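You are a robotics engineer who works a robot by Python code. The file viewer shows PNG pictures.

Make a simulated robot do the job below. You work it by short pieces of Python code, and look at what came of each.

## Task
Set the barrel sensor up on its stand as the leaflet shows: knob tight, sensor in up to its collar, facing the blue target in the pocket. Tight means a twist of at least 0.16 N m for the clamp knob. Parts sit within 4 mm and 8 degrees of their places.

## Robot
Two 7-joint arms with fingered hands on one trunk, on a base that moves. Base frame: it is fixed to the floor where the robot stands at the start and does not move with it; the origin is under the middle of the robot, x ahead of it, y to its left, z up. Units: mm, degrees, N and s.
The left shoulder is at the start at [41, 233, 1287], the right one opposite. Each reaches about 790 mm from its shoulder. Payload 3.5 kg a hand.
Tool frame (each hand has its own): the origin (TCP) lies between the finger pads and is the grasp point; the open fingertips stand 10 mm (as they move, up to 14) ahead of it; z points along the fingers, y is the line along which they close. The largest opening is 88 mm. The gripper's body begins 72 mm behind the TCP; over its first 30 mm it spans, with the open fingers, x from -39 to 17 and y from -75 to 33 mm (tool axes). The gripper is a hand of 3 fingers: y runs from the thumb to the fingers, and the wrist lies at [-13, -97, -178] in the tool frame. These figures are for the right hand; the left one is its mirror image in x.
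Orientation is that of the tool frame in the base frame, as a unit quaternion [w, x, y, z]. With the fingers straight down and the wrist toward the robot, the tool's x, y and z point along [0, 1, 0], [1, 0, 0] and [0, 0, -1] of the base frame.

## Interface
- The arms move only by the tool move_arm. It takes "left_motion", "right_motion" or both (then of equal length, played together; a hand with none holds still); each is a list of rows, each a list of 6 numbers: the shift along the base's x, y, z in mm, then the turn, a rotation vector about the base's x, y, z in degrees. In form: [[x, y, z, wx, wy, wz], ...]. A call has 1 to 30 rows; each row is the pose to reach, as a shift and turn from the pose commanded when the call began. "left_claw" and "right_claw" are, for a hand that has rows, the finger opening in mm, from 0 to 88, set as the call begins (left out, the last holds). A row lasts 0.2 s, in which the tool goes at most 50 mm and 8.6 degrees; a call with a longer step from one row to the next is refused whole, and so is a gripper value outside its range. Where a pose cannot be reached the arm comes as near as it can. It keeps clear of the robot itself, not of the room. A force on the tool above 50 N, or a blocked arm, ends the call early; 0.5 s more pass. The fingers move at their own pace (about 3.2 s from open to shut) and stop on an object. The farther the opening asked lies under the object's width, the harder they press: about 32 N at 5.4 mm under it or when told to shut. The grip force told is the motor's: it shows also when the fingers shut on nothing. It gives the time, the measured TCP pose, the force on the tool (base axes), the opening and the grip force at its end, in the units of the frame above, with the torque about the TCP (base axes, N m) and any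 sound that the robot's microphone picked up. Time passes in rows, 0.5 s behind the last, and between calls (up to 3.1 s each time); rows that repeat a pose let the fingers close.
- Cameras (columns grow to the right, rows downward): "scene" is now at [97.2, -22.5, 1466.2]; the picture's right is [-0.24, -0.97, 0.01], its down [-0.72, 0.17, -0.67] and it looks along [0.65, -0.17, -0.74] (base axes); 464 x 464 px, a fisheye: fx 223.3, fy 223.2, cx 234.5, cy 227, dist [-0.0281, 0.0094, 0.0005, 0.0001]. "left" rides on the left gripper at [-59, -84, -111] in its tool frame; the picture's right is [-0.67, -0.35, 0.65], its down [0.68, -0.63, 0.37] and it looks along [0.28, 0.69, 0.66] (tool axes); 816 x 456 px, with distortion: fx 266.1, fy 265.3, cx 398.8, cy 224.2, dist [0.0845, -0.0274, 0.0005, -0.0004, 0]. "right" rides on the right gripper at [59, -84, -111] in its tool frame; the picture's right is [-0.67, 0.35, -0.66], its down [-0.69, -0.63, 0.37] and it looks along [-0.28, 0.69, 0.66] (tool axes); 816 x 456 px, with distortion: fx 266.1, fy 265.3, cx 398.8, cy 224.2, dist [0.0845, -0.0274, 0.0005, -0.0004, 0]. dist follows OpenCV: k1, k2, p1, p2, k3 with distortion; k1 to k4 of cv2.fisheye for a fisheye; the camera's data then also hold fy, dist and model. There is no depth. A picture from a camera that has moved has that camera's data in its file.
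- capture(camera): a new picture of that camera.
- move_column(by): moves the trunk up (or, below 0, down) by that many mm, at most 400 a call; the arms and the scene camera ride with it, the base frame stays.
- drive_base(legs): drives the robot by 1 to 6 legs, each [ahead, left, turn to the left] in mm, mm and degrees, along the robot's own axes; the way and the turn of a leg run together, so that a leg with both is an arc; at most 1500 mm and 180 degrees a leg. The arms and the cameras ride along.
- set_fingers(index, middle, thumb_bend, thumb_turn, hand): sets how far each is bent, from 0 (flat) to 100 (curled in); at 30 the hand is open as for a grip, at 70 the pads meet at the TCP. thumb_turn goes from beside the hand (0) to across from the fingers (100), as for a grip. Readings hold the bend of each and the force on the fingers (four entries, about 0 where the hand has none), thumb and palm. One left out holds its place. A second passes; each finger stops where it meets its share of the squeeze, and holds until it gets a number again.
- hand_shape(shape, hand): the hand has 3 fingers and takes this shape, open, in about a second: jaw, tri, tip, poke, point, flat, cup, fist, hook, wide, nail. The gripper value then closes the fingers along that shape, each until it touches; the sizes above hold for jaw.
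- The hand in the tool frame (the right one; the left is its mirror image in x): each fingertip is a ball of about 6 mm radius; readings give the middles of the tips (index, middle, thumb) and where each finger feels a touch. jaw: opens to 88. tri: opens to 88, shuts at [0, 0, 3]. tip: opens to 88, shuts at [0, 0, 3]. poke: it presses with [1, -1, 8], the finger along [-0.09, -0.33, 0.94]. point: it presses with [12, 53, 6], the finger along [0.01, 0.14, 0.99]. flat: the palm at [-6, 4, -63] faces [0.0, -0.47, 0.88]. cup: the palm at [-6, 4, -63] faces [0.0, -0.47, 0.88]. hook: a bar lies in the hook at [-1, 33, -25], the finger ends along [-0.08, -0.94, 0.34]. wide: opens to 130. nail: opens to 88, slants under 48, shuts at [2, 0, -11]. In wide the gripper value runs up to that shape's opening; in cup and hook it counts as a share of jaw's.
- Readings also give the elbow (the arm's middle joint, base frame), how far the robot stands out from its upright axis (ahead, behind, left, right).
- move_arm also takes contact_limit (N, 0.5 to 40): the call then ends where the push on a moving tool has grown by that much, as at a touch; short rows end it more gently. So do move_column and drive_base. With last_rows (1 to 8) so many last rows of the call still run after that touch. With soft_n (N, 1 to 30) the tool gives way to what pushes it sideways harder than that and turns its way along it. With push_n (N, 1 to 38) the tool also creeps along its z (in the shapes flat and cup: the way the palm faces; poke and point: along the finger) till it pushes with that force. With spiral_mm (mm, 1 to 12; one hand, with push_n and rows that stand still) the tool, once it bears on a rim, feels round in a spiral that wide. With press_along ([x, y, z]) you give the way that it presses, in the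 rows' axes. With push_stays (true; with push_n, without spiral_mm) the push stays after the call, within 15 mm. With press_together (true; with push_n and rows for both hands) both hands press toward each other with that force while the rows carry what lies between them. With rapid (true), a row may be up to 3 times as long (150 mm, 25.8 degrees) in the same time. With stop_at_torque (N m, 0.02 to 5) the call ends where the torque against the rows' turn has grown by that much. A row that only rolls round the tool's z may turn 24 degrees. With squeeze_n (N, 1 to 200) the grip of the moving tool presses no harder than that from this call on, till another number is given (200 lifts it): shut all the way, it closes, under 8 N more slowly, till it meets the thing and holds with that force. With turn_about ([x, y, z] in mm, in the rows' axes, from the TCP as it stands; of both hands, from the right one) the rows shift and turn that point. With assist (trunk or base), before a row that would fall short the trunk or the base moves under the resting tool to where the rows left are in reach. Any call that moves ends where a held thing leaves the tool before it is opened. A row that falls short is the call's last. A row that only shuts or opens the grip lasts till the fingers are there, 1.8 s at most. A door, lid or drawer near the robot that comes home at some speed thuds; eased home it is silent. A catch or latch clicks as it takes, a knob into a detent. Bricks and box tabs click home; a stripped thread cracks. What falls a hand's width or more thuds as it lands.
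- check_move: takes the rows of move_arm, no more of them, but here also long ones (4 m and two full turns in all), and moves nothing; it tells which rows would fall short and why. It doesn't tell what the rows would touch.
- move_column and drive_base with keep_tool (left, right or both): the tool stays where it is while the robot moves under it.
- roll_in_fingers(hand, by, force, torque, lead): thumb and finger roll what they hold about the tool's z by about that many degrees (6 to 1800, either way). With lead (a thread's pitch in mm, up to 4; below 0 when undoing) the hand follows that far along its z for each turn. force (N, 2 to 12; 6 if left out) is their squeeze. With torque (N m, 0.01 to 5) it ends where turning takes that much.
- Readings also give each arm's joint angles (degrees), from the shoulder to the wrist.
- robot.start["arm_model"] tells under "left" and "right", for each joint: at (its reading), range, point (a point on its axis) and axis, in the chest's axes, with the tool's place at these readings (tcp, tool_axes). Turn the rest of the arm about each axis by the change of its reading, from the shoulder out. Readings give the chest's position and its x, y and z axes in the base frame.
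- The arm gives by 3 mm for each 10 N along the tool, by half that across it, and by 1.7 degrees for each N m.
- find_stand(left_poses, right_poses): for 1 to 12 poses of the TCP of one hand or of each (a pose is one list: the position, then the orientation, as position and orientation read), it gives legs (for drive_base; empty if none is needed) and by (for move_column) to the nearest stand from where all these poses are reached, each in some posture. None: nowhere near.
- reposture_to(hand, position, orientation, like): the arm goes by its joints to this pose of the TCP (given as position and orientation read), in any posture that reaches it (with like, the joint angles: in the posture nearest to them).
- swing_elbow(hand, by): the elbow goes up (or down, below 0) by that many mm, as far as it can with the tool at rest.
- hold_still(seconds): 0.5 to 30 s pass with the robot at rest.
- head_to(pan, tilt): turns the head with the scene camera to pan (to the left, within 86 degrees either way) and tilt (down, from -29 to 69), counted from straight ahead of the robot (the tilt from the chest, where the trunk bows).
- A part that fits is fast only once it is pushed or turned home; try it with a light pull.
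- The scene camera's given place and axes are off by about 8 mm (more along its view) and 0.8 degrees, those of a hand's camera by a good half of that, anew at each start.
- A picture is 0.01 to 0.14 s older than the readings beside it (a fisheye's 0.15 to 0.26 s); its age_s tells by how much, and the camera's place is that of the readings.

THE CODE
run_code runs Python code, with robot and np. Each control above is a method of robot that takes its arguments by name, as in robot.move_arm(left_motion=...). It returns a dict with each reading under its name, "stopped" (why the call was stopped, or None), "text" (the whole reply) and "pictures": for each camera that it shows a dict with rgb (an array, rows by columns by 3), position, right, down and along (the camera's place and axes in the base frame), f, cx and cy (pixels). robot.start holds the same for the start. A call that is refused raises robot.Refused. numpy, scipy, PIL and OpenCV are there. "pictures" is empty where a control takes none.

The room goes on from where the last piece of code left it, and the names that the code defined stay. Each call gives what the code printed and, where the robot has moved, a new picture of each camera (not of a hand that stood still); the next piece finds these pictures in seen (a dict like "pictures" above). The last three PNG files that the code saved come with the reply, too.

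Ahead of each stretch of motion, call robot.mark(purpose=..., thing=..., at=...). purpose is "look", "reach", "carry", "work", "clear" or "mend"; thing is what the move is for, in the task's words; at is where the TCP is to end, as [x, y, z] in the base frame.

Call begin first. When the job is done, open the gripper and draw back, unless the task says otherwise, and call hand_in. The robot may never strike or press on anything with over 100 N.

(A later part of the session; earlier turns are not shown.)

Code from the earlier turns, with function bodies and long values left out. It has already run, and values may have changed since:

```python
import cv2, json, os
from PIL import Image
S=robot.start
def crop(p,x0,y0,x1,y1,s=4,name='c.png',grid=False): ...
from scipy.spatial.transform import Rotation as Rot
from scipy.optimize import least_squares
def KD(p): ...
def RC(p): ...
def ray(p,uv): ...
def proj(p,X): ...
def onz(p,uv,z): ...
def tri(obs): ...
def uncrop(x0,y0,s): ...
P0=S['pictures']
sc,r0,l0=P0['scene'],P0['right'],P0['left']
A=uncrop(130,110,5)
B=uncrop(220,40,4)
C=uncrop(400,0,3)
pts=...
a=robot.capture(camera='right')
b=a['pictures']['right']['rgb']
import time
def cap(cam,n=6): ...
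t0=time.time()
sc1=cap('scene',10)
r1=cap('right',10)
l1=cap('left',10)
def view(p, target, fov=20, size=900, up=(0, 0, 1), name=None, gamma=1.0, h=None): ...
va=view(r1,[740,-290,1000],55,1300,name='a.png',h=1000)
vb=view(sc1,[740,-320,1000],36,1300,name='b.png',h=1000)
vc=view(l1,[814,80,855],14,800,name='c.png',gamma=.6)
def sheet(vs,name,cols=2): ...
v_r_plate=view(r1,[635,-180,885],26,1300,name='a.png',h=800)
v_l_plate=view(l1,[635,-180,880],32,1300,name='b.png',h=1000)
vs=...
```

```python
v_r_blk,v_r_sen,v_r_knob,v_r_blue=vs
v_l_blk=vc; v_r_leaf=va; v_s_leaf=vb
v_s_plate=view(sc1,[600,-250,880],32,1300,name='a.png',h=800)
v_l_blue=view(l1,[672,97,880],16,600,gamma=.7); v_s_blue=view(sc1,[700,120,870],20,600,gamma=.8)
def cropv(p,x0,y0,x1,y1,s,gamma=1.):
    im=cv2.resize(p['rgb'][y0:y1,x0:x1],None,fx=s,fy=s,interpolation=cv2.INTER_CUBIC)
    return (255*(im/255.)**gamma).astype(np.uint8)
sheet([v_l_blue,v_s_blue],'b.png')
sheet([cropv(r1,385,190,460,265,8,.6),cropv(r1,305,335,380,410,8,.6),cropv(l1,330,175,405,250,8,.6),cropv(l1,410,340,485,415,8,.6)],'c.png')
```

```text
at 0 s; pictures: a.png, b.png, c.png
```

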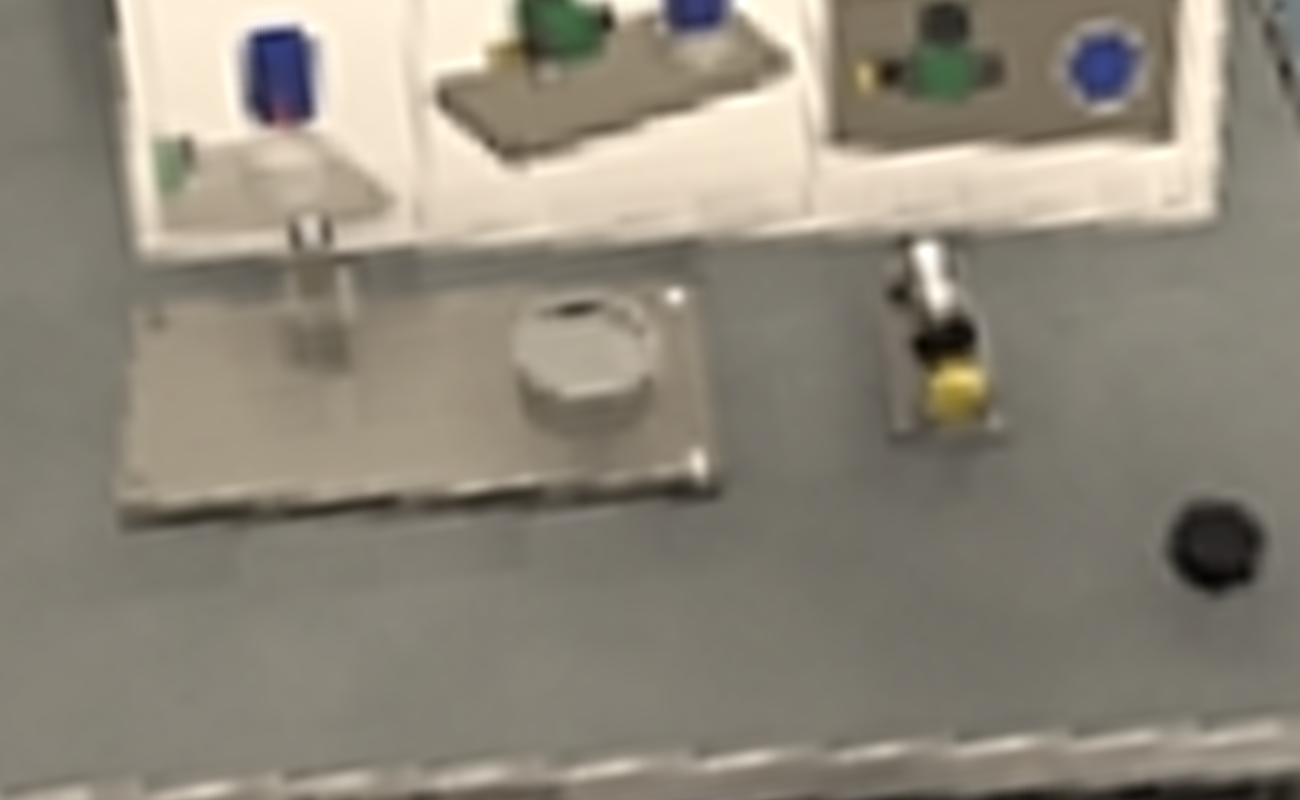

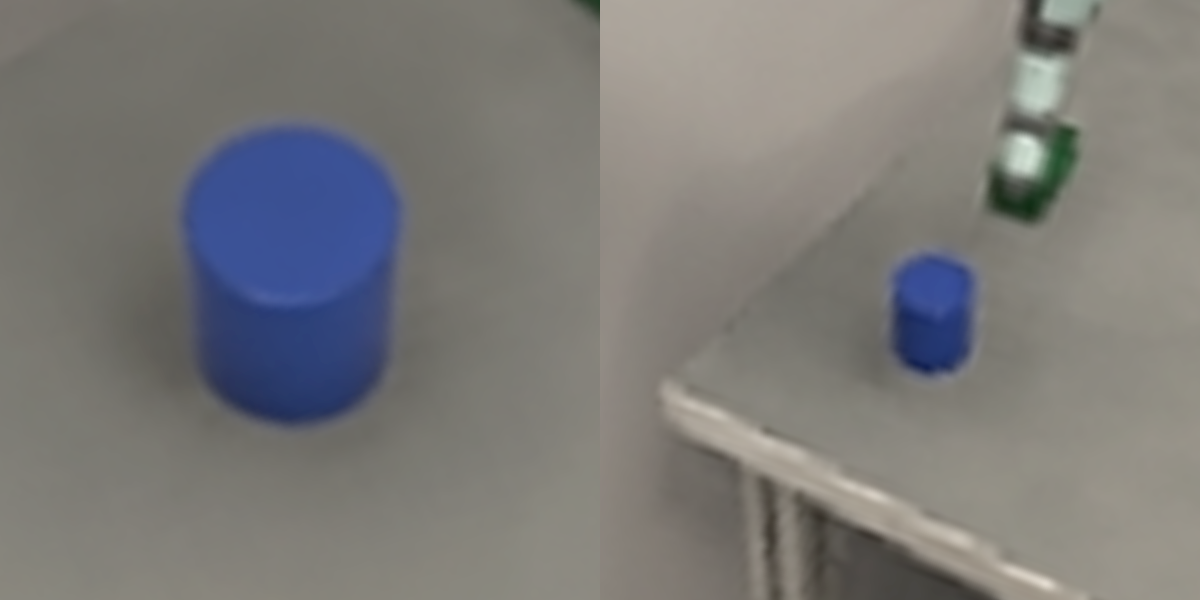

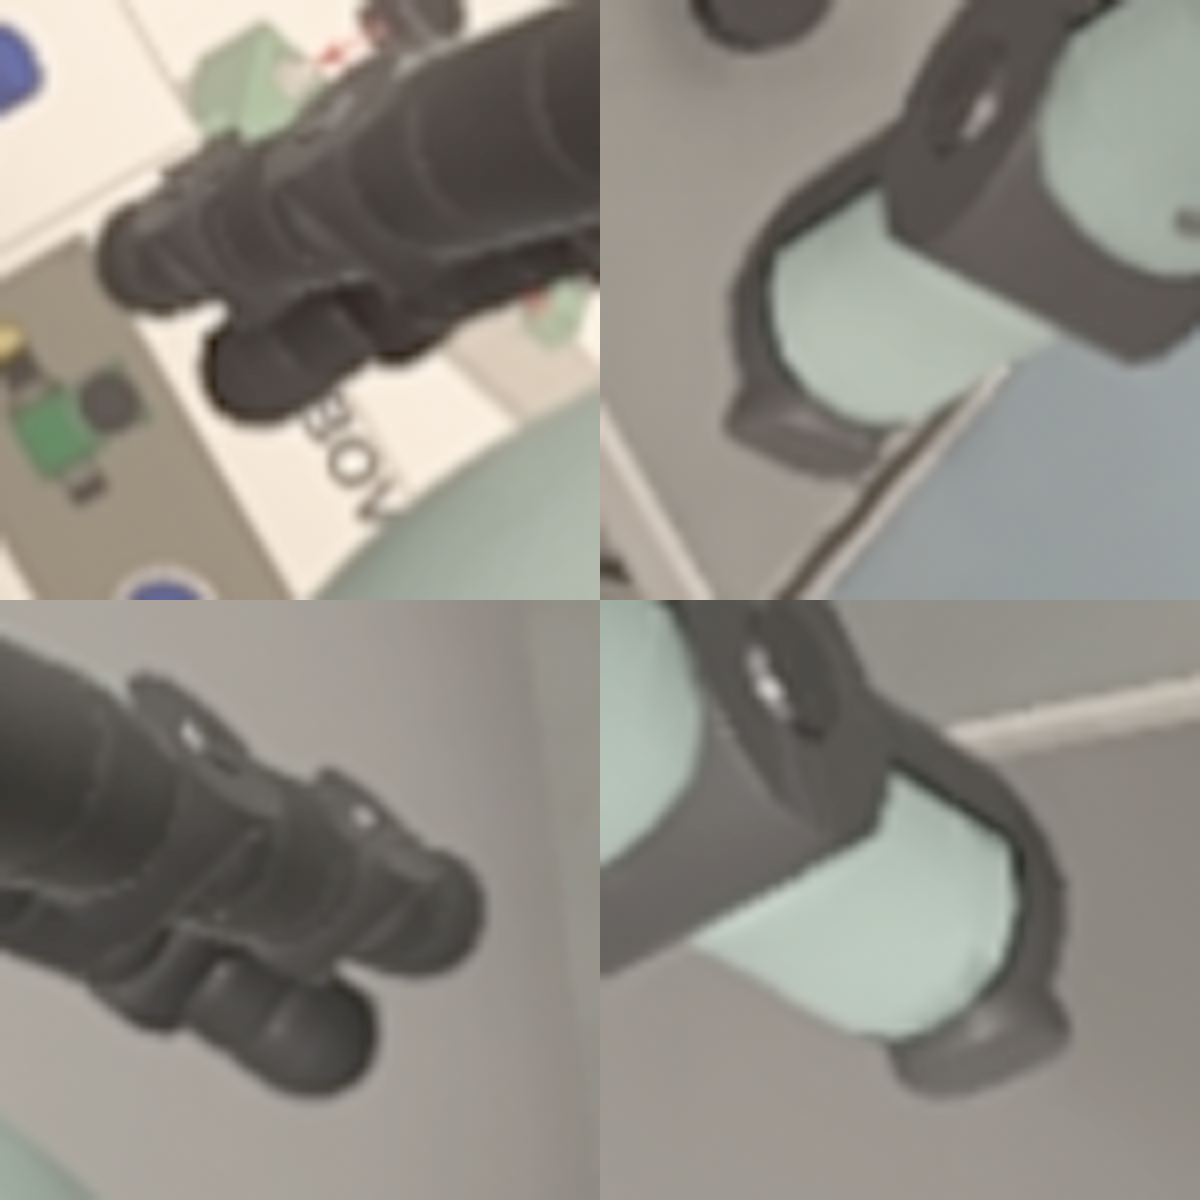

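```python
for p_,n_ in [(sc,'scene'),(sc1,'scene'),(r0,'right'),(r1,'right'),(l0,'left'),(l1,'left')]: p_['cam']=n_
def Q(q): return Rot.from_quat([q[1],q[2],q[3],q[0]]).as_matrix()
def toQ(R):
    x,y,z,w=Rot.from_matrix(R).as_quat(); return [float(w),float(x),float(y),float(z)]
def Rz(a): return Rot.from_euler('z',a,degrees=True).as_matrix()
def Ry(a): return Rot.from_euler('y',a,degrees=True).as_matrix()
def Rx(a): return Rot.from_euler('x',a,degrees=True).as_matrix()
def pose(r,h): return np.array(r[h+'_position'],float),Q(r[h+'_orientation'])
PAR={};PRI={};OBS=[]
def par(n,v,sd=None):
    PAR[n]=np.atleast_1d(np.array(v,float)); PRI[n]=(PAR[n].copy(),np.array(sd if sd is not None else 200.,float))
par('scene',np.zeros(6),[5,5,8,.5,.5,.5]);par('right',np.zeros(6),[3,3,4,.35,.35,.35]);par('left',np.zeros(6),[3,3,4,.35,.35,.35])
def fix(p,P=None):
    P=P or PAR
    if 'src' in p:
        s=p['src']; s2=fix(s,P); M=RC(s2)@np.linalg.inv(RC(s)); q=dict(p); q['position']=s2['position']
        for k in('right','down','along'): q[k]=M@p[k]
        return q
    c=P[p['cam']]; R=RC(p); q=dict(p); q['position']=np.array(p['position'])+R@c[:3]
    R2=R@Rot.from_rotvec(np.radians(c[3:])).as_matrix()
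    if p.get('id') in P:
        e=P[p['id']]; q['position']=q['position']+e[:3]; R2=Rot.from_rotvec(np.radians(e[3:])).as_matrix()@R2
    q['right'],q['down'],q['along']=R2.T; return q
def src(v,uv):
    if 'src' not in v: return v,np.array(uv,float)
    return v['src'],proj(v['src'],v['position']+500*ray(v,uv))
def ob(v,uv,fn,sd=.6,name=''):
    p,u=src(v,uv)
    if isinstance(fn,str): name=fn; fn=(lambda P,n=fn:P[n])
    OBS.append((p,u,fn,sd,name))
EXTRA=[]
def solve(show=True):
    keys=list(PAR); idx=np.cumsum([0]+[len(PAR[k]) for k in keys])
    def un(x): return {k:x[idx[i]:idx[i+1]] for i,k in enumerate(keys)}
    def res(x):
        P=un(x); cache={}; r=[]
        for p,u,fn,sd,n in OBS:
            if id(p) not in cache: cache[id(p)]=fix(p,P)
            r.append((proj(cache[id(p)],fn(P))-u)/sd)
        for f in EXTRA: r.append(np.atleast_1d(f(P)))
        for k in keys: r.append((P[k]-PRI[k][0])/PRI[k][1])
        return np.concatenate(r)
    s=least_squares(res,np.concatenate([PAR[k] for k in keys]),loss='soft_l1',f_scale=2.,max_nfev=40)
    PAR.update(un(s.x)); sd=un(np.sqrt(np.diag(np.linalg.inv(s.jac.T@s.jac))))
    if show:
        print('cost',s.cost,len(s.fun))
        for k in keys: print(k,PAR[k],'+-',sd[k])
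        for i,(p,u,fn,s_,n) in enumerate(OBS):
            e=s.fun[2*i:2*i+2]
            if np.abs(e).max()>2: print('  res',i,p['cam'],p.get('id'),n,e*s_)
# plate frame: origin post centre on plate top; a = away from robot, b = to the left
par('zt',860);par('pl',[669,-157,-23.]);par('pt',6,3)
def PL(P,a,b,h): return np.array([P['pl'][0],P['pl'][1],P['zt'][0]+P['pt'][0]])+Rz(P['pl'][2])@np.array([a,b,h])
par('scr',[15,-70,60,-130])  # far,near,left,right
par('ped',[11,25]);par('post',[6.5,52]);par('pock',[-30,-95,22]);par('edge',7,3)
scr=lambda i,j:(lambda P:PL(P,P['scr'][i],P['scr'][j],1))
cor=lambda i,j,b=0:(lambda P:PL(P,P['scr'][i]+P['edge'][0]*(1 if i==0 else -1),P['scr'][j]+P['edge'][0]*(1 if j==2 else -1),-b*P['pt'][0]))
ped=lambda i,j,t:(lambda P:PL(P,i*P['ped'][0],j*P['ped'][0],t*P['ped'][1]))
post=lambda i,j,t:(lambda P:PL(P,i*P['post'][0],j*P['post'][0],P['post'][1] if t else P['ped'][1]))
pock=lambda P:PL(P,*P['pock'])
v=v_r_plate
ob(v,(362,163),scr(0,2));ob(v,(153,422),scr(1,2));ob(v,(1170,482),scr(0,3));ob(r0,B(319,785),scr(1,3));ob(v,(921,517),pock)
ob(v,(580,288),ped(-1,-1,1));ob(v,(484,255),ped(-1,1,1));ob(v,(634,210),ped(1,-1,1));ob(v,(583,373),ped(-1,-1,0));ob(v,(490,337),ped(-1,1,0))
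ob(v,(106,440),cor(1,2));ob(v,(112,462),cor(1,2,1),1);ob(v,(352,128),cor(0,2));ob(v,(1219,472),cor(0,3))
v=v_l_plate
ob(v,(76,497),scr(0,2));ob(v,(227,883),scr(1,2));ob(v,(1000,156),scr(0,3));ob(v,(967,318),pock)
ob(v,(380,445),ped(-1,1,1));ob(v,(505,394),ped(-1,-1,1));ob(v,(330,341),ped(1,1,1));ob(v,(397,529),ped(-1,1,0));ob(v,(514,483),ped(-1,-1,0))
ob(v,(381,313),post(-1,1,1),1);ob(v,(458,286),post(-1,-1,1),1);ob(v,(396,404),post(-1,1,0),1);ob(v,(467,378),post(-1,-1,0),1)
ob(v,(198,948),cor(1,2));ob(v,(206,967),cor(1,2,1),1);ob(v,(26,481),cor(0,2));ob(v,(1010,119),cor(0,3))
v=v_s_plate
ob(v,(157,320),scr(0,2),.8);ob(v,(675,296),scr(0,3),.8);ob(v,(696,460),scr(1,3),.8);ob(v,(585,345),pock);ob(v,(116,499),cor(1,2),.8);ob(v,(721,478),cor(1,3),.8)
# block: origin square hole, u toward the bore
par('blk',[814,84,-5.]);par('bd',[16,45,16,30])  # back, front, half width, height
def BK(P,a,b,h): return np.array([P['blk'][0],P['blk'][1],P['zt'][0]])+Rz(P['blk'][2])@np.array([a,b,h])
bc=lambda i,j,t:(lambda P:BK(P,-P['bd'][0] if i<0 else P['bd'][1],j*P['bd'][2],t*P['bd'][3]))
bh=lambda P:BK(P,0,0,P['bd'][3])
v=v_r_blk
ob(v,(276,287),bh);ob(v,(194,287),bc(-1,1,1));ob(v,(278,338),bc(-1,-1,1));ob(v,(442,238),bc(1,-1,1));ob(v,(355,188),bc(1,1,1));ob(v,(195,372),bc(-1,1,0));ob(v,(281,429),bc(-1,-1,0));ob(v,(439,324),bc(1,-1,0))
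par('bore',[30,15]);ob(v,(401,312),lambda P:BK(P,P['bore'][0],-P['bd'][2],P['bore'][1]))
v=v_l_blk
ob(v,(396,337),bh);ob(v,(260,368),bc(-1,1,1));ob(v,(436,447),bc(-1,-1,1));ob(v,(622,204),bc(1,-1,1));ob(v,(450,136),bc(1,1,1));ob(v,(268,487),bc(-1,1,0));ob(v,(437,566),bc(-1,-1,0));ob(v,(612,325),bc(1,-1,0))
par('blue',[672,97,48])
bl=lambda t:(lambda P:np.array([P['blue'][0],P['blue'][1],P['zt'][0]+t*P['blue'][2]]))
ob(v_r_blue,(301,251),bl(1));ob(v_r_blue,(300,392),bl(0),1);ob(v_l_blue,(292,216),bl(1));ob(v_l_blue,(293,338),bl(0),1);ob(v_s_blue,(333,284),bl(1));ob(v_s_blue,(332,345),bl(0),1)
par('lBL',[760,-110,863]);par('lTL',[912,-164,1115]);par('lBR',[581,-475,870]);par('l5',[760,-140,920]);par('lb',[620,-420,920]);par('lk',[740,-320,1020]);par('lb2',[700,-300,920]);par('lb3',[760,-200,950])
ob(v_r_leaf,(298,741),'lBL');ob(l0,C(396,456),'lBL');ob(v_s_plate,(140,262),'lBL',.8)
ob(v_r_leaf,(346,141),'lTL');ob(v_s_leaf,(150,145),'lTL',.8);ob(v_r_leaf,(1160,892),'lBR');ob(v_s_plate,(1217,217),'lBR',.8)
ob(v_r_leaf,(418,630),'l5',1);ob(v_s_leaf,(313,687),'l5',1);ob(l0,C(467,246),'l5',1)
ob(v_r_leaf,(1076,745),'lb');ob(v_s_leaf,(1033,673),'lb');ob(v_r_leaf,(739,622),'lb2');ob(v_s_leaf,(677,610),'lb2')
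ob(v_r_leaf,(497,525),'lb3');ob(v_s_leaf,(389,549),'lb3');ob(l0,C(505,41),'lb3')
par('knob',[470,-400,20],[200,200,4]);kn=lambda P:np.array([P['knob'][0],P['knob'][1],P['zt'][0]+P['knob'][2]])
ob(v_r_knob,(335,280),kn);ob(v_s_plate,(1217,544),kn)
par('yel',[540,-345,890]);ob(v_r_sen,(326,413),'yel');ob(v_s_plate,(957,391),'yel')
par('tNL',[622,218]);tn=lambda P:np.r_[P['tNL'],P['zt']]
ob(v_s_blue,(62,380),tn,1);ob(r0,(68,3),tn,2)
EXTRA.append(lambda P:(P['lBL'][2]-P['lBR'][2])/.5)
def tipw(r,h,i):
    t,R=pose(r,h); return t+R@np.array(r[h+'_fingertips'][i])
for h,p_,U in [('right',r1,[uncrop(385,190,8)(155,258),uncrop(385,190,8)(260,368)]),('left',l1,[uncrop(330,175,8)(423,314),uncrop(330,175,8)(315,437)])]:
    for i in(0,1):
        X=tipw(S,h,i); print(h,i,proj(p_,X),U[i]); ob(p_,U[i],(lambda P,X=X:X),1.5,'tip')
solve()
```

```text
right 0 [411.48 217.25] (403.9375, 221.8125)
right 1 [423.71 230.02] (417.0625, 235.5625)
left 0 [386.52 215.17] (382.4375, 213.8125)
left 1 [373.87 228.91] (368.9375, 229.1875)
cost 14.8910623895887 254
scene [ 1.02  0.89  0.88 -0.08  0.15 -0.06] +- [4.03 3.92 3.9  0.29 0.29 0.25]
right [ 4.7  -2.05 -4.93  0.5  -0.03  0.17] +- [1.14 1.15 2.88 0.25 0.23 0.18]
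left [ 2.6   0.42  3.9  -0.03  0.09  0.4 ] +- [1.09 1.08 4.12 0.27 0.24 0.22]
zt [873.78] +- [6.78]
pl [ 665.65 -154.47  -20.38] +- [5.24 1.06 0.27]
pt [8.61] +- [1.61]
scr [  18.87  -63.6    61.06 -129.11] +- [0.69 0.95 0.82 1.56]
ped [11.46 28.08] +- [0.22 0.92]
post [ 6.47 54.67] +- [0.36 1.56]
pock [-27.12 -93.23  22.52] +- [1.26 1.3  1.8 ]
edge [7.5] +- [0.34]
blk [780.67  69.95 -14.1 ] +- [6.94 2.96 0.69]
bd [13.69 40.68 14.17 25.79] +- [1.04 1.24 0.35 0.82]
bore [27.08 11.15] +- [1.84 1.81]
blue [665.7   94.12  40.29] +- [5.43 3.2  1.68]
lBL [ 748.82 -108.26  874.49] +- [6.68 1.47 7.08]
lTL [ 886.71 -162.08 1130.54] +- [14.39  2.09  5.82]
lBR [ 600.54 -493.38  874.49] +- [5.52 5.25 7.09]
l5 [ 758.73 -174.51  932.3 ] +- [7.15 2.03 6.67]
lb [ 646.59 -464.15  923.91] +- [15.65 11.35 17.65]
lk [ 740. -320. 1020.] +- [200. 200. 200.]
lb2 [ 713.36 -323.76  956.68] +- [12.32  4.13 11.1 ]
lb3 [ 771.91 -217.12  981.45] +- [6.66 1.85 5.42]
knob [ 451.72 -390.41   18.98] +- [3.78 3.76 3.74]
yel [ 542.22 -343.12  897.97] +- [ 6.93  3.98 11.09]
tNL [613.31 210.31] +- [5.74 5.29]
at 0 s; pictures: none, as the robot has not moved
```

```python
Image.fromarray(cropv(sc1,100,220,400,440,4,.55)).save('a.png')
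Image.fromarray(cropv(r1,0,60,400,456,3,.55)).save('b.png')
Image.fromarray(cropv(l1,420,256,816,456,3,.55)).save('c.png')
def toPL(X): return Rz(-PAR['pl'][2])@(np.array(X)-PL(PAR,0,0,0))
def down(h):
    # tool pointing down with y at heading h
    return Rz(h)@np.array([[0,1,0],[1,0,0],[0,0,-1.]]).T
zt=PAR['zt'][0]
ps=lambda X,R:[float(v) for v in X]+toQ(R)
LP=[ps(BK(PAR,14,0,14),down(76)),ps(PL(PAR,-14,0,42),down(-110.4)),ps(PL(PAR,-14,0,100),down(-110.4)),ps([665,94,900],down(-30)),ps(PL(PAR,-27,-93,50),down(-50))]
RP=[ps([452,-390,888],down(0)),ps(PL(PAR,0,0,75),down(0)),ps([555,-348,895],down(69.6)),ps(PL(PAR,-27,90,42),down(-20.4)),ps(PL(PAR,-27,35,42),down(-20.4))]
print(robot.find_stand(left_poses=LP,right_poses=RP))
print(robot.find_stand(right_poses=RP))
```

```text
{'stopped': None, 'text': 'legs: [[150.0, 0.0, 0.0], [0.0, 0.0, -15.0]]\nby: -300.0', 'legs': [[150.0, 0.0, 0.0], [0.0, 0.0, -15.0]], 'by': -300.0, 'pictures': {}}
{'stopped': None, 'text': 'legs: [[75.0, 0.0, 0.0]]\nby: -200.0', 'legs': [[75.0, 0.0, 0.0]], 'by': -200.0, 'pictures': {}}
at 0 s; pictures: scene, a.png, b.png, c.png
```

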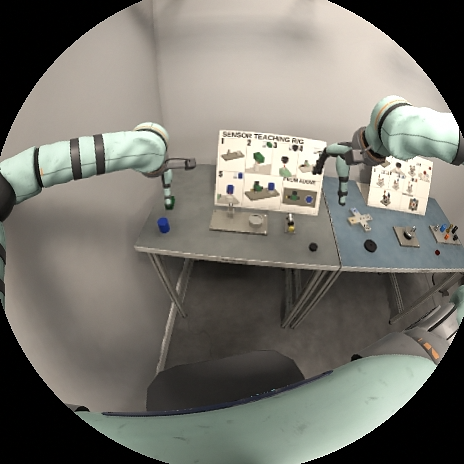

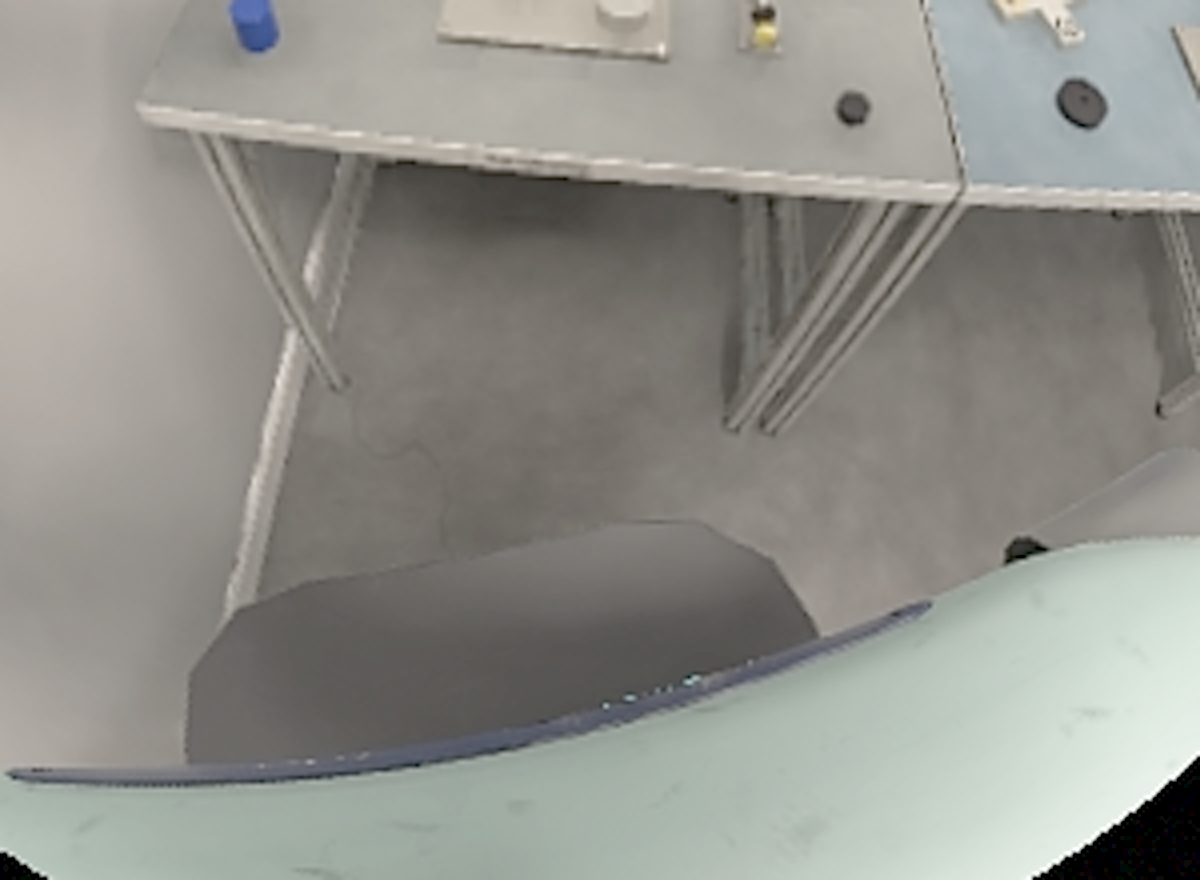

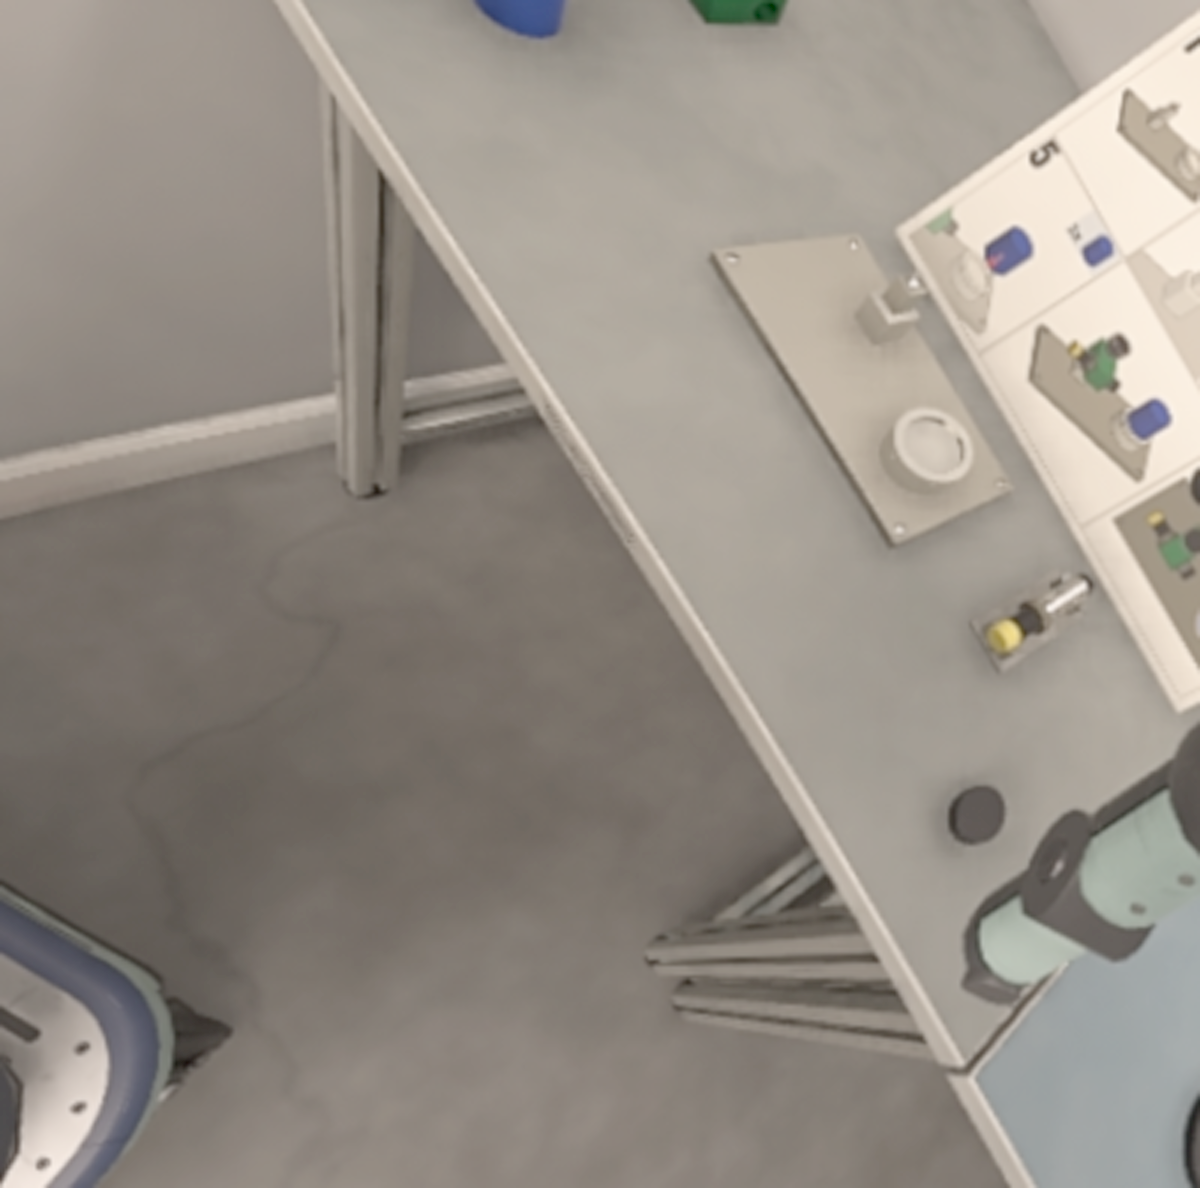

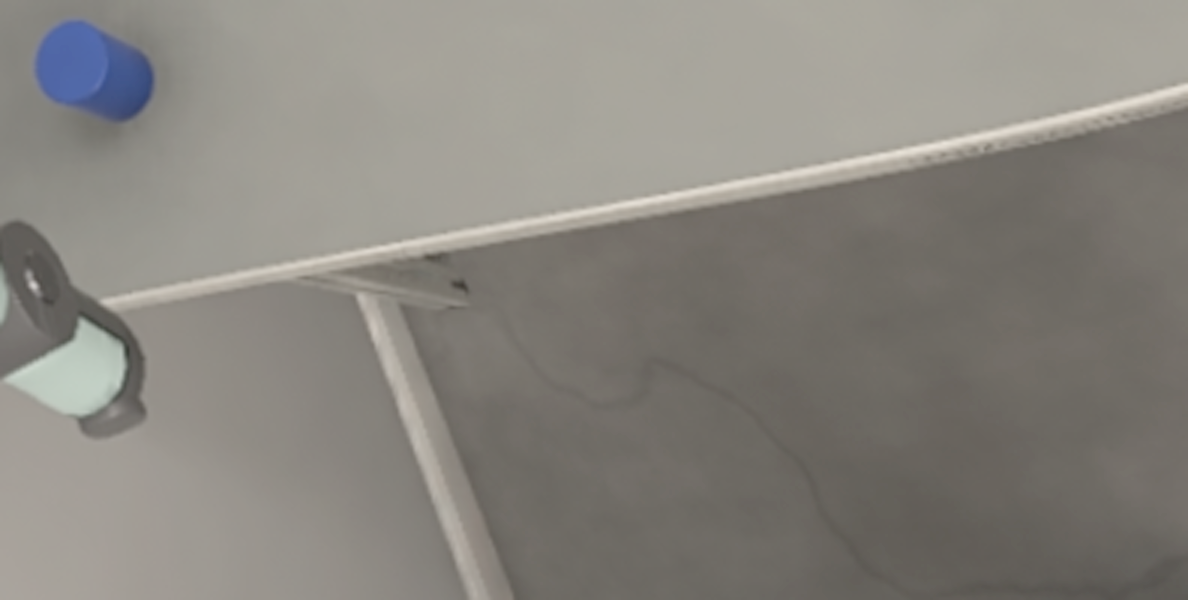

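```python
U=uncrop(0,60,3);V=uncrop(100,220,4);W=uncrop(420,256,3)
fr,fl,fs=fix(r1),fix(l1),fix(sc1)
for n,X in [('wall r',onz(fr,U(5,518),0)),('wall r2',onz(fr,U(333,441),0)),('wall l',onz(fl,W(512,595),0)),('wall l2',onz(fl,W(403,310),0)),('wall s',onz(fs,V(262,590),0)),
  ('legL',onz(fr,U(375,497),0)),('legLs',onz(fs,V(342,390),0)),('legR',onz(fr,U(647,955),0)),('legRs',onz(fs,V(728,430),0)),('tabR',onz(fr,U(963,1065),zt)),('tabL',tn(PAR)),
  ('lBL',PAR['lBL']),('lTL',PAR['lTL']),('lBR',PAR['lBR']),('blk',BK(PAR,14,0,0)),('blue',bl(0)(PAR)),('knob',kn(PAR)),('yel',PAR['yel']),('robot',[0,0,0]),('elbL',S['left_elbow']),('tcpL',S['left_position']),('tcpR',S['right_position'])]:
    print(n,np.array(X),toPL(X))
for z in (0,100,200,300,400): print('base',z,onz(fr,U(232,1030),z),onz(fr,U(160,985),z),onz(fr,U(2,882),z),onz(fr,U(110,1180),z))
AM=S['arm_model']
def rotm(ax,a):
    c,s=np.cos(a),np.sin(a);x,y,z=ax;K=np.array([[0,-z,y],[z,0,-x],[-y,x,0]]);return np.eye(3)+s*K+(1-c)*K@K
AMn={h:{k:np.array(v,float) for k,v in AM[h].items()} for h in AM}
def fk(h,q,cp,cR):
    m=AMn[h];R=cR.copy();t=np.array(cp,float);pts=[];axs=[]
    for i in range(7):
        p=m['point'][i];a=m['axis'][i]/np.linalg.norm(m['axis'][i]);pts.append(R@p+t);axs.append(R@a)
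        Ri=rotm(a,np.radians(q[i]-m['at'][i]));t=t+R@(p-Ri@p);R=R@Ri
    return R@m['tcp']+t,R@m['tool_axes'].T,np.array(pts),np.array(axs)
def chest(r): return np.array(r['chest position'],float),np.array(r['chest axes'],float).T
print(fk('left',S['left_joint angles'],*chest(S))[:3])
def ik(h,X,Rt,q0,cp,cR,it=40,w=0.0):
    m=AMn[h];q=np.array(q0,float);lo,hi=m['range'].T
    for k in range(it):
        t,R,pts,ax=fk(h,q,cp,cR)
        e=np.r_[X-t,200*Rot.from_matrix(Rt@R.T).as_rotvec()]
        if np.linalg.norm(e)<.2 and k>3: break
        J=np.vstack([np.cross(ax,t-pts).T,200*ax.T])*np.pi/180
        Ji=J.T@np.linalg.inv(J@J.T+.05*np.eye(6))
        g=.1*(np.maximum(0,25-(q-lo))-np.maximum(0,25-(hi-q)))
        dq=Ji@e+(np.eye(7)-Ji@J)@g*(k<8); dq*=min(1,10/(np.abs(dq).max()+1e-9)); q=np.clip(q+dq,lo+2,hi-2)
    return q,np.linalg.norm(e),pts,np.linalg.svd(J)[1][-1]
```

```text
wall r [452.03 324.61   0.  ] [-367.05  374.73 -882.39]
wall r2 [683.53 242.01   0.  ] [-121.28  377.89 -882.39]
wall l [424.49 327.44   0.  ] [-393.85  367.8  -882.39]
wall l2 [666.66 233.43   0.  ] [-134.11  363.98 -882.39]
wall s [312.96 361.57   0.  ] [-510.29  360.96 -882.39]
legL [659.21 164.4    0.  ] [-117.06  296.67 -882.39]
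legLs [648.67 172.21   0.  ] [-129.65  300.32 -882.39]
legR [ 418.78 -445.01    0.  ] [-130.27 -358.31 -882.39]
legRs [ 422.59 -447.78    0.  ] [-125.72 -359.59 -882.39]
tabR [ 361.08 -460.79  873.78] [-178.86 -393.2    -8.61]
tabL [613.31 210.31 873.78] [-176.06  323.73   -8.61]
lBL [ 748.82 -108.26  874.49] [61.89 72.27 -7.9 ]
lTL [ 886.71 -162.08 1130.54] [209.88  69.83 248.15]
lBR [ 600.54 -493.38  874.49] [  56.96 -340.37   -7.9 ]
blk [794.25  66.54 873.78] [ 43.6  251.96  -8.61]
blue [665.7   94.12 873.78] [-86.5  233.06  -8.61]
knob [ 451.72 -390.41  892.76] [-118.39 -295.66   10.37]
yel [ 542.22 -343.12  897.97] [ -50.03 -219.82   15.58]
robot [0 0 0] [-677.78  -86.95 -882.39]
elbL [ 325.   299.4 1361.5] [-477.36  306.87  479.11]
tcpL [ 559.3   39.6 1118.6] [-167.26  144.9   236.21]
tcpR [ 372.6 -282.6 1221.4] [-230.1  -222.14  339.01]
base 0 [ 216.05 -180.41    0.  ] [ 219.8  -106.13    0.  ] [226.07  51.74   0.  ] [  93.45 -198.97    0.  ]
base 100 [ 221.56 -183.67  100.  ] [ 225.03 -114.93  100.  ] [230.83  31.14 100.  ] [ 108.12 -200.85  100.  ]
base 200 [ 227.07 -186.93  200.  ] [ 230.26 -123.74  200.  ] [235.59  10.54 200.  ] [ 122.79 -202.72  200.  ]
base 300 [ 232.58 -190.19  300.  ] [ 235.49 -132.55  300.  ] [240.35 -10.06 300.  ] [ 137.45 -204.59  300.  ]
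base 400 [ 238.09 -193.45  400.  ] [ 240.72 -141.36  400.  ] [245.11 -30.66 400.  ] [ 152.12 -206.47  400.  ]
(array([ 557.26,   39.62, 1120.07]), array([[-0.,  1., -0.],
       [ 1.,  0., -0.],
       [-0., -0., -1.]]), array([[  21.71,  172.5 , 1264.21],
       [  42.  ,  232.68, 1286.68],
       [ 124.34,  260.26, 1311.57],
       [ 327.29,  298.81, 1362.33],
       [ 387.79,  225.99, 1347.05],
       [ 460.42,   52.5 , 1297.88],
       [ 493.48,   52.47, 1253.92]]))
at 0 s; pictures: none, as the robot has not moved
```

```python
from scipy.spatial.transform import Slerp
H0=PAR['pl'][2]
def stand(a,b,hd):
    c,R=chest(S); o=PL(PAR,a,b,0); o[2]=0; M=Rz(H0+hd); return o+M@(c-np.array([-3.9,-.7,0])),M@R
def sim(h,way,cp,cR,q0,verbose=True):
    q=np.array(q0,float); t,R,pts,_=fk(h,q,cp,cR)
    cur=np.r_[toPL(t),np.degrees(np.arctan2(R[1,1],R[0,1]))-H0]
    if verbose: print('  start',cur)
    for w in way:
        w=np.array(w,float); n=int(max(np.linalg.norm(w[:3]-cur[:3])/25,abs(w[3]-cur[3])/8,1))+1; em=0;bm=-1e9;sm=1e9
        for s in np.linspace(0,1,n+1)[1:]:
            c=cur+(w-cur)*s; q,e,pts,sv=ik(h,PL(PAR,*c[:3]),down(H0+c[3]),q,cp,cR); em=max(em,e); bm=max(bm,toPL(pts[3])[1]); sm=min(sm,sv)
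        cur=w
        if verbose: print('  ',w,'q',q.round(0),'err %.1f sv %.2f'%(em,sm),'elb',toPL(pts[3]).round(0),'maxb %.0f'%bm)
LW=[[44,252,100,96],[44,252,5,96],[44,252,100,96],[-60,140,110,0],[-14,0,100,-90],[-14,0,42,-90],[-14,0,110,-90],[-87,233,110,0],[-87,233,20,0],[-87,233,110,0],[-27,-93,110,-40],[-27,-93,45,-40]]
RW=[[-118,-296,80,20],[-118,-296,5,20],[-118,-296,100,20],[0,0,100,30],[0,0,75,30],[0,0,120,30],[-35,-220,100,90],[-35,-220,15,90],[-35,-220,120,90],[-27,90,120,0],[-27,90,42,0],[-27,30,42,0]]
for st in [(-450,-130,0),(-470,-100,10)]:
    print(st); cp,cR=stand(*st)
    sim('left',LW,cp,cR,S['left_joint angles']); sim('right',RW,cp,cR,S['right_joint angles'])
```

```text
(-450, -130, 0)
  start [111.16 -89.68 237.67   0.01]
   [ 44. 252. 100.  96.] q [ 101.   54. -131.   87.  115.  -86.  170.] err 1.2 sv 1.41 elb [-148.  248.  473.] maxb 256
   [ 44. 252.   5.  96.] q [  89.   45. -131.   76.  109.  -77.  170.] err 0.7 sv 1.26 elb [-128.  228.  403.] maxb 241
   [ 44. 252. 100.  96.] q [ 102.   53. -133.   87.  115.  -85.  170.] err 0.8 sv 1.30 elb [-147.  246.  475.] maxb 246
   [-60. 140. 110.   0.] q [  97.   81. -125.  135.   41.  -59.  121.] err 0.1 sv 1.15 elb [-246.  352.  475.] maxb 352
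   [-14.   0. 100. -90.] q [ 111.   46. -141.   99.   12.   29.   57.] err 0.0 sv 0.89 elb [-137.  201.  508.] maxb 350
   [-14.   0.  42. -90.] q [ 100.   44. -136.   94.    9.   26.   57.] err 0.0 sv 1.33 elb [-124.  207.  455.] maxb 207
   [-14.   0. 110. -90.] q [ 111.   48. -139.  100.    4.   29.   64.] err 0.0 sv 1.35 elb [-142.  212.  510.] maxb 212
   [-87. 233. 110.   0.] q [  97.  101. -131.  133.   35.  -42.   99.] err 0.1 sv 0.78 elb [-345.  391.  476.] maxb 391
   [-87. 233.  20.   0.] q [  75.   88. -123.  124.   12.  -43.  123.] err 0.0 sv 0.89 elb [-289.  384.  427.] maxb 390
   [-87. 233. 110.   0.] q [  93.  101. -126.  134.   36.  -42.   98.] err 0.0 sv 0.86 elb [-347.  393.  473.] maxb 393
   [-27. -93. 110. -40.] q [ 100.   45. -113.  117.   49.  -43.   97.] err 0.0 sv 0.91 elb [-125.  203.  464.] maxb 389
   [-27. -93.  45. -40.] q [  89.   41. -113.  111.   40.  -44.   99.] err 0.0 sv 1.12 elb [-117.  200.  405.] maxb 203
  start [ -74.17 -410.17  340.49   -0.12]
   [-118. -296.   80.   20.] q [-64. 145.  42. 138.  25. -56. 139.] err 110.7 sv 0.87 elb [-248. -563.  518.] maxb -560
   [-118. -296.    5.   20.] q [-64. 145.  35. 134.  10. -64. 158.] err 221.8 sv 1.17 elb [-249. -565.  516.] maxb -563
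   [-118. -296.  100.   20.] q [-64. 145.  44. 139.  30. -55. 133.] err 186.0 sv 1.14 elb [-248. -562.  519.] maxb -562
   [  0.   0. 100.  30.] q [-64. 145.  69. 118.  54. -62. 132.] err 413.4 sv 1.15 elb [-247. -555.  529.] maxb -555
   [ 0.  0. 75. 30.] q [-64. 145.  66. 119.  49. -63. 138.] err 432.4 sv 1.24 elb [-247. -555.  528.] maxb -555
   [  0.   0. 120.  30.] q [-64. 145.  71. 118.  58. -61. 128.] err 415.2 sv 1.21 elb [-247. -554.  530.] maxb -554
   [ -35. -220.  100.   90.] q [-64. 145.  50. 103.  -8.  25.  79.] err 365.1 sv 0.50 elb [-247. -560.  521.] maxb -555
   [ -35. -220.   15.   90.] q [-64. 145.  45. 102.  25.  19.  44.] err 267.1 sv 1.04 elb [-248. -562.  519.] maxb -560
   [ -35. -220.  120.   90.] q [-64. 145.  52. 103. -16.  27.  86.] err 243.7 sv 1.11 elb [-247. -559.  522.] maxb -559
   [-27.  90. 120.   0.] q [ -64.  145.   79.  123.   93. -102.  170.] err 522.6 sv 0.75 elb [-248. -552.  533.] maxb -552
   [-27.  90.  42.   0.] q [ -64.  145.   73.  125.   87. -102.  170.] err 560.8 sv 1.35 elb [-248. -554.  531.] maxb -553
   [-27.  30.  42.   0.] q [-64. 145.  71. 126.  80. -99. 170.] err 543.3 sv 1.32 elb [-247. -554.  530.] maxb -554
(-470, -100, 10)
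  start [ 75.63  37.15 237.67  10.01]
   [ 44. 252. 100.  96.] q [  95.   35. -117.   67.  118.  -97.  166.] err 0.0 sv 1.25 elb [-185.  251.  425.] maxb 258
   [ 44. 252.   5.  96.] q [  85.   26. -120.   53.  113.  -88.  161.] err 0.0 sv 1.00 elb [-178.  223.  354.] maxb 245
   [ 44. 252. 100.  96.] q [  98.   34. -123.   67.  121.  -92.  164.] err 0.0 sv 1.08 elb [-182.  240.  436.] maxb 240
   [-60. 140. 110.   0.] q [ 102.   59. -123.  123.   48.  -54.  121.] err 0.0 sv 1.18 elb [-254.  339.  483.] maxb 339
   [-14.   0. 100. -90.] q [ 110.   27. -136.   81.    8.   40.   62.] err 0.0 sv 0.93 elb [-178.  192.  483.] maxb 337
   [-14.   0.  42. -90.] q [ 100.   24. -133.   75.    4.   37.   62.] err 0.0 sv 1.18 elb [-170.  195.  431.] maxb 195
   [-14.   0. 110. -90.] q [ 109.   29. -132.   82.    0.   39.   68.] err 0.0 sv 1.20 elb [-181.  204.  484.] maxb 204
   [-87. 233. 110.   0.] q [ 103.   75. -131.  125.   38.  -41.  110.] err 0.0 sv 1.04 elb [-325.  392.  491.] maxb 392
   [-87. 233.  20.   0.] q [  83.   68. -122.  116.   24.  -43.  118.] err 0.0 sv 1.10 elb [-300.  392.  416.] maxb 394
   [-87. 233. 110.   0.] q [ 100.   76. -127.  125.   41.  -43.  106.] err 0.0 sv 1.04 elb [-331.  397.  483.] maxb 397
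   [-27. -93. 110. -40.] q [ 109.   25. -117.  100.   57.  -29.   89.] err 0.0 sv 0.80 elb [-175.  176.  480.] maxb 389
   [-27. -93.  45. -40.] q [  98.   21. -116.   94.   48.  -31.   91.] err 0.0 sv 0.85 elb [-166.  179.  416.] maxb 179
  start [ -51.22 -310.66  340.49    9.88]
   [-118. -296.   80.   20.] q [-64. 145.  27. 140.  15. -54. 145.] err 31.2 sv 0.88 elb [-198. -497.  514.] maxb -497
   [-118. -296.    5.   20.] q [-64. 145.  25. 134.   3. -64. 164.] err 170.9 sv 1.14 elb [-198. -498.  513.] maxb -497
   [-118. -296.  100.   20.] q [-62. 145.  26. 142.  20. -52. 140.] err 128.8 sv 1.11 elb [-201. -496.  520.] maxb -496
   [  0.   0. 100.  30.] q [-64. 145.  63. 114.  53. -53. 126.] err 317.9 sv 1.11 elb [-196. -485.  526.] maxb -485
   [ 0.  0. 75. 30.] q [-64. 145.  60. 114.  48. -53. 133.] err 338.6 sv 1.12 elb [-196. -485.  525.] maxb -485
   [  0.   0. 120.  30.] q [-64. 145.  65. 113.  58. -53. 121.] err 319.9 sv 1.09 elb [-196. -484.  527.] maxb -484
   [ -35. -220.  100.   90.] q [-64. 145.  40. 103.  -1.  27.  69.] err 269.5 sv 0.59 elb [-196. -492.  518.] maxb -485
   [ -35. -220.   15.   90.] q [-64. 145.  34. 100.  36.  26.  30.] err 201.7 sv 1.01 elb [-197. -494.  516.] maxb -492
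   [ -35. -220.  120.   90.] q [-64. 145.  42. 104.  -9.  28.  77.] err 174.2 sv 1.11 elb [-196. -491.  518.] maxb -491
   [-27.  90. 120.   0.] q [-64. 145.  73. 117.  85. -91. 170.] err 438.8 sv 0.73 elb [-197. -482.  531.] maxb -482
   [-27.  90.  42.   0.] q [-64. 145.  67. 119.  78. -92. 170.] err 480.4 sv 1.42 elb [-196. -483.  528.] maxb -482
   [-27.  30.  42.   0.] q [-64. 145.  64. 121.  72. -87. 170.] err 461.6 sv 1.38 elb [-196. -484.  527.] maxb -484
at 0 s; pictures: none, as the robot has not moved
```

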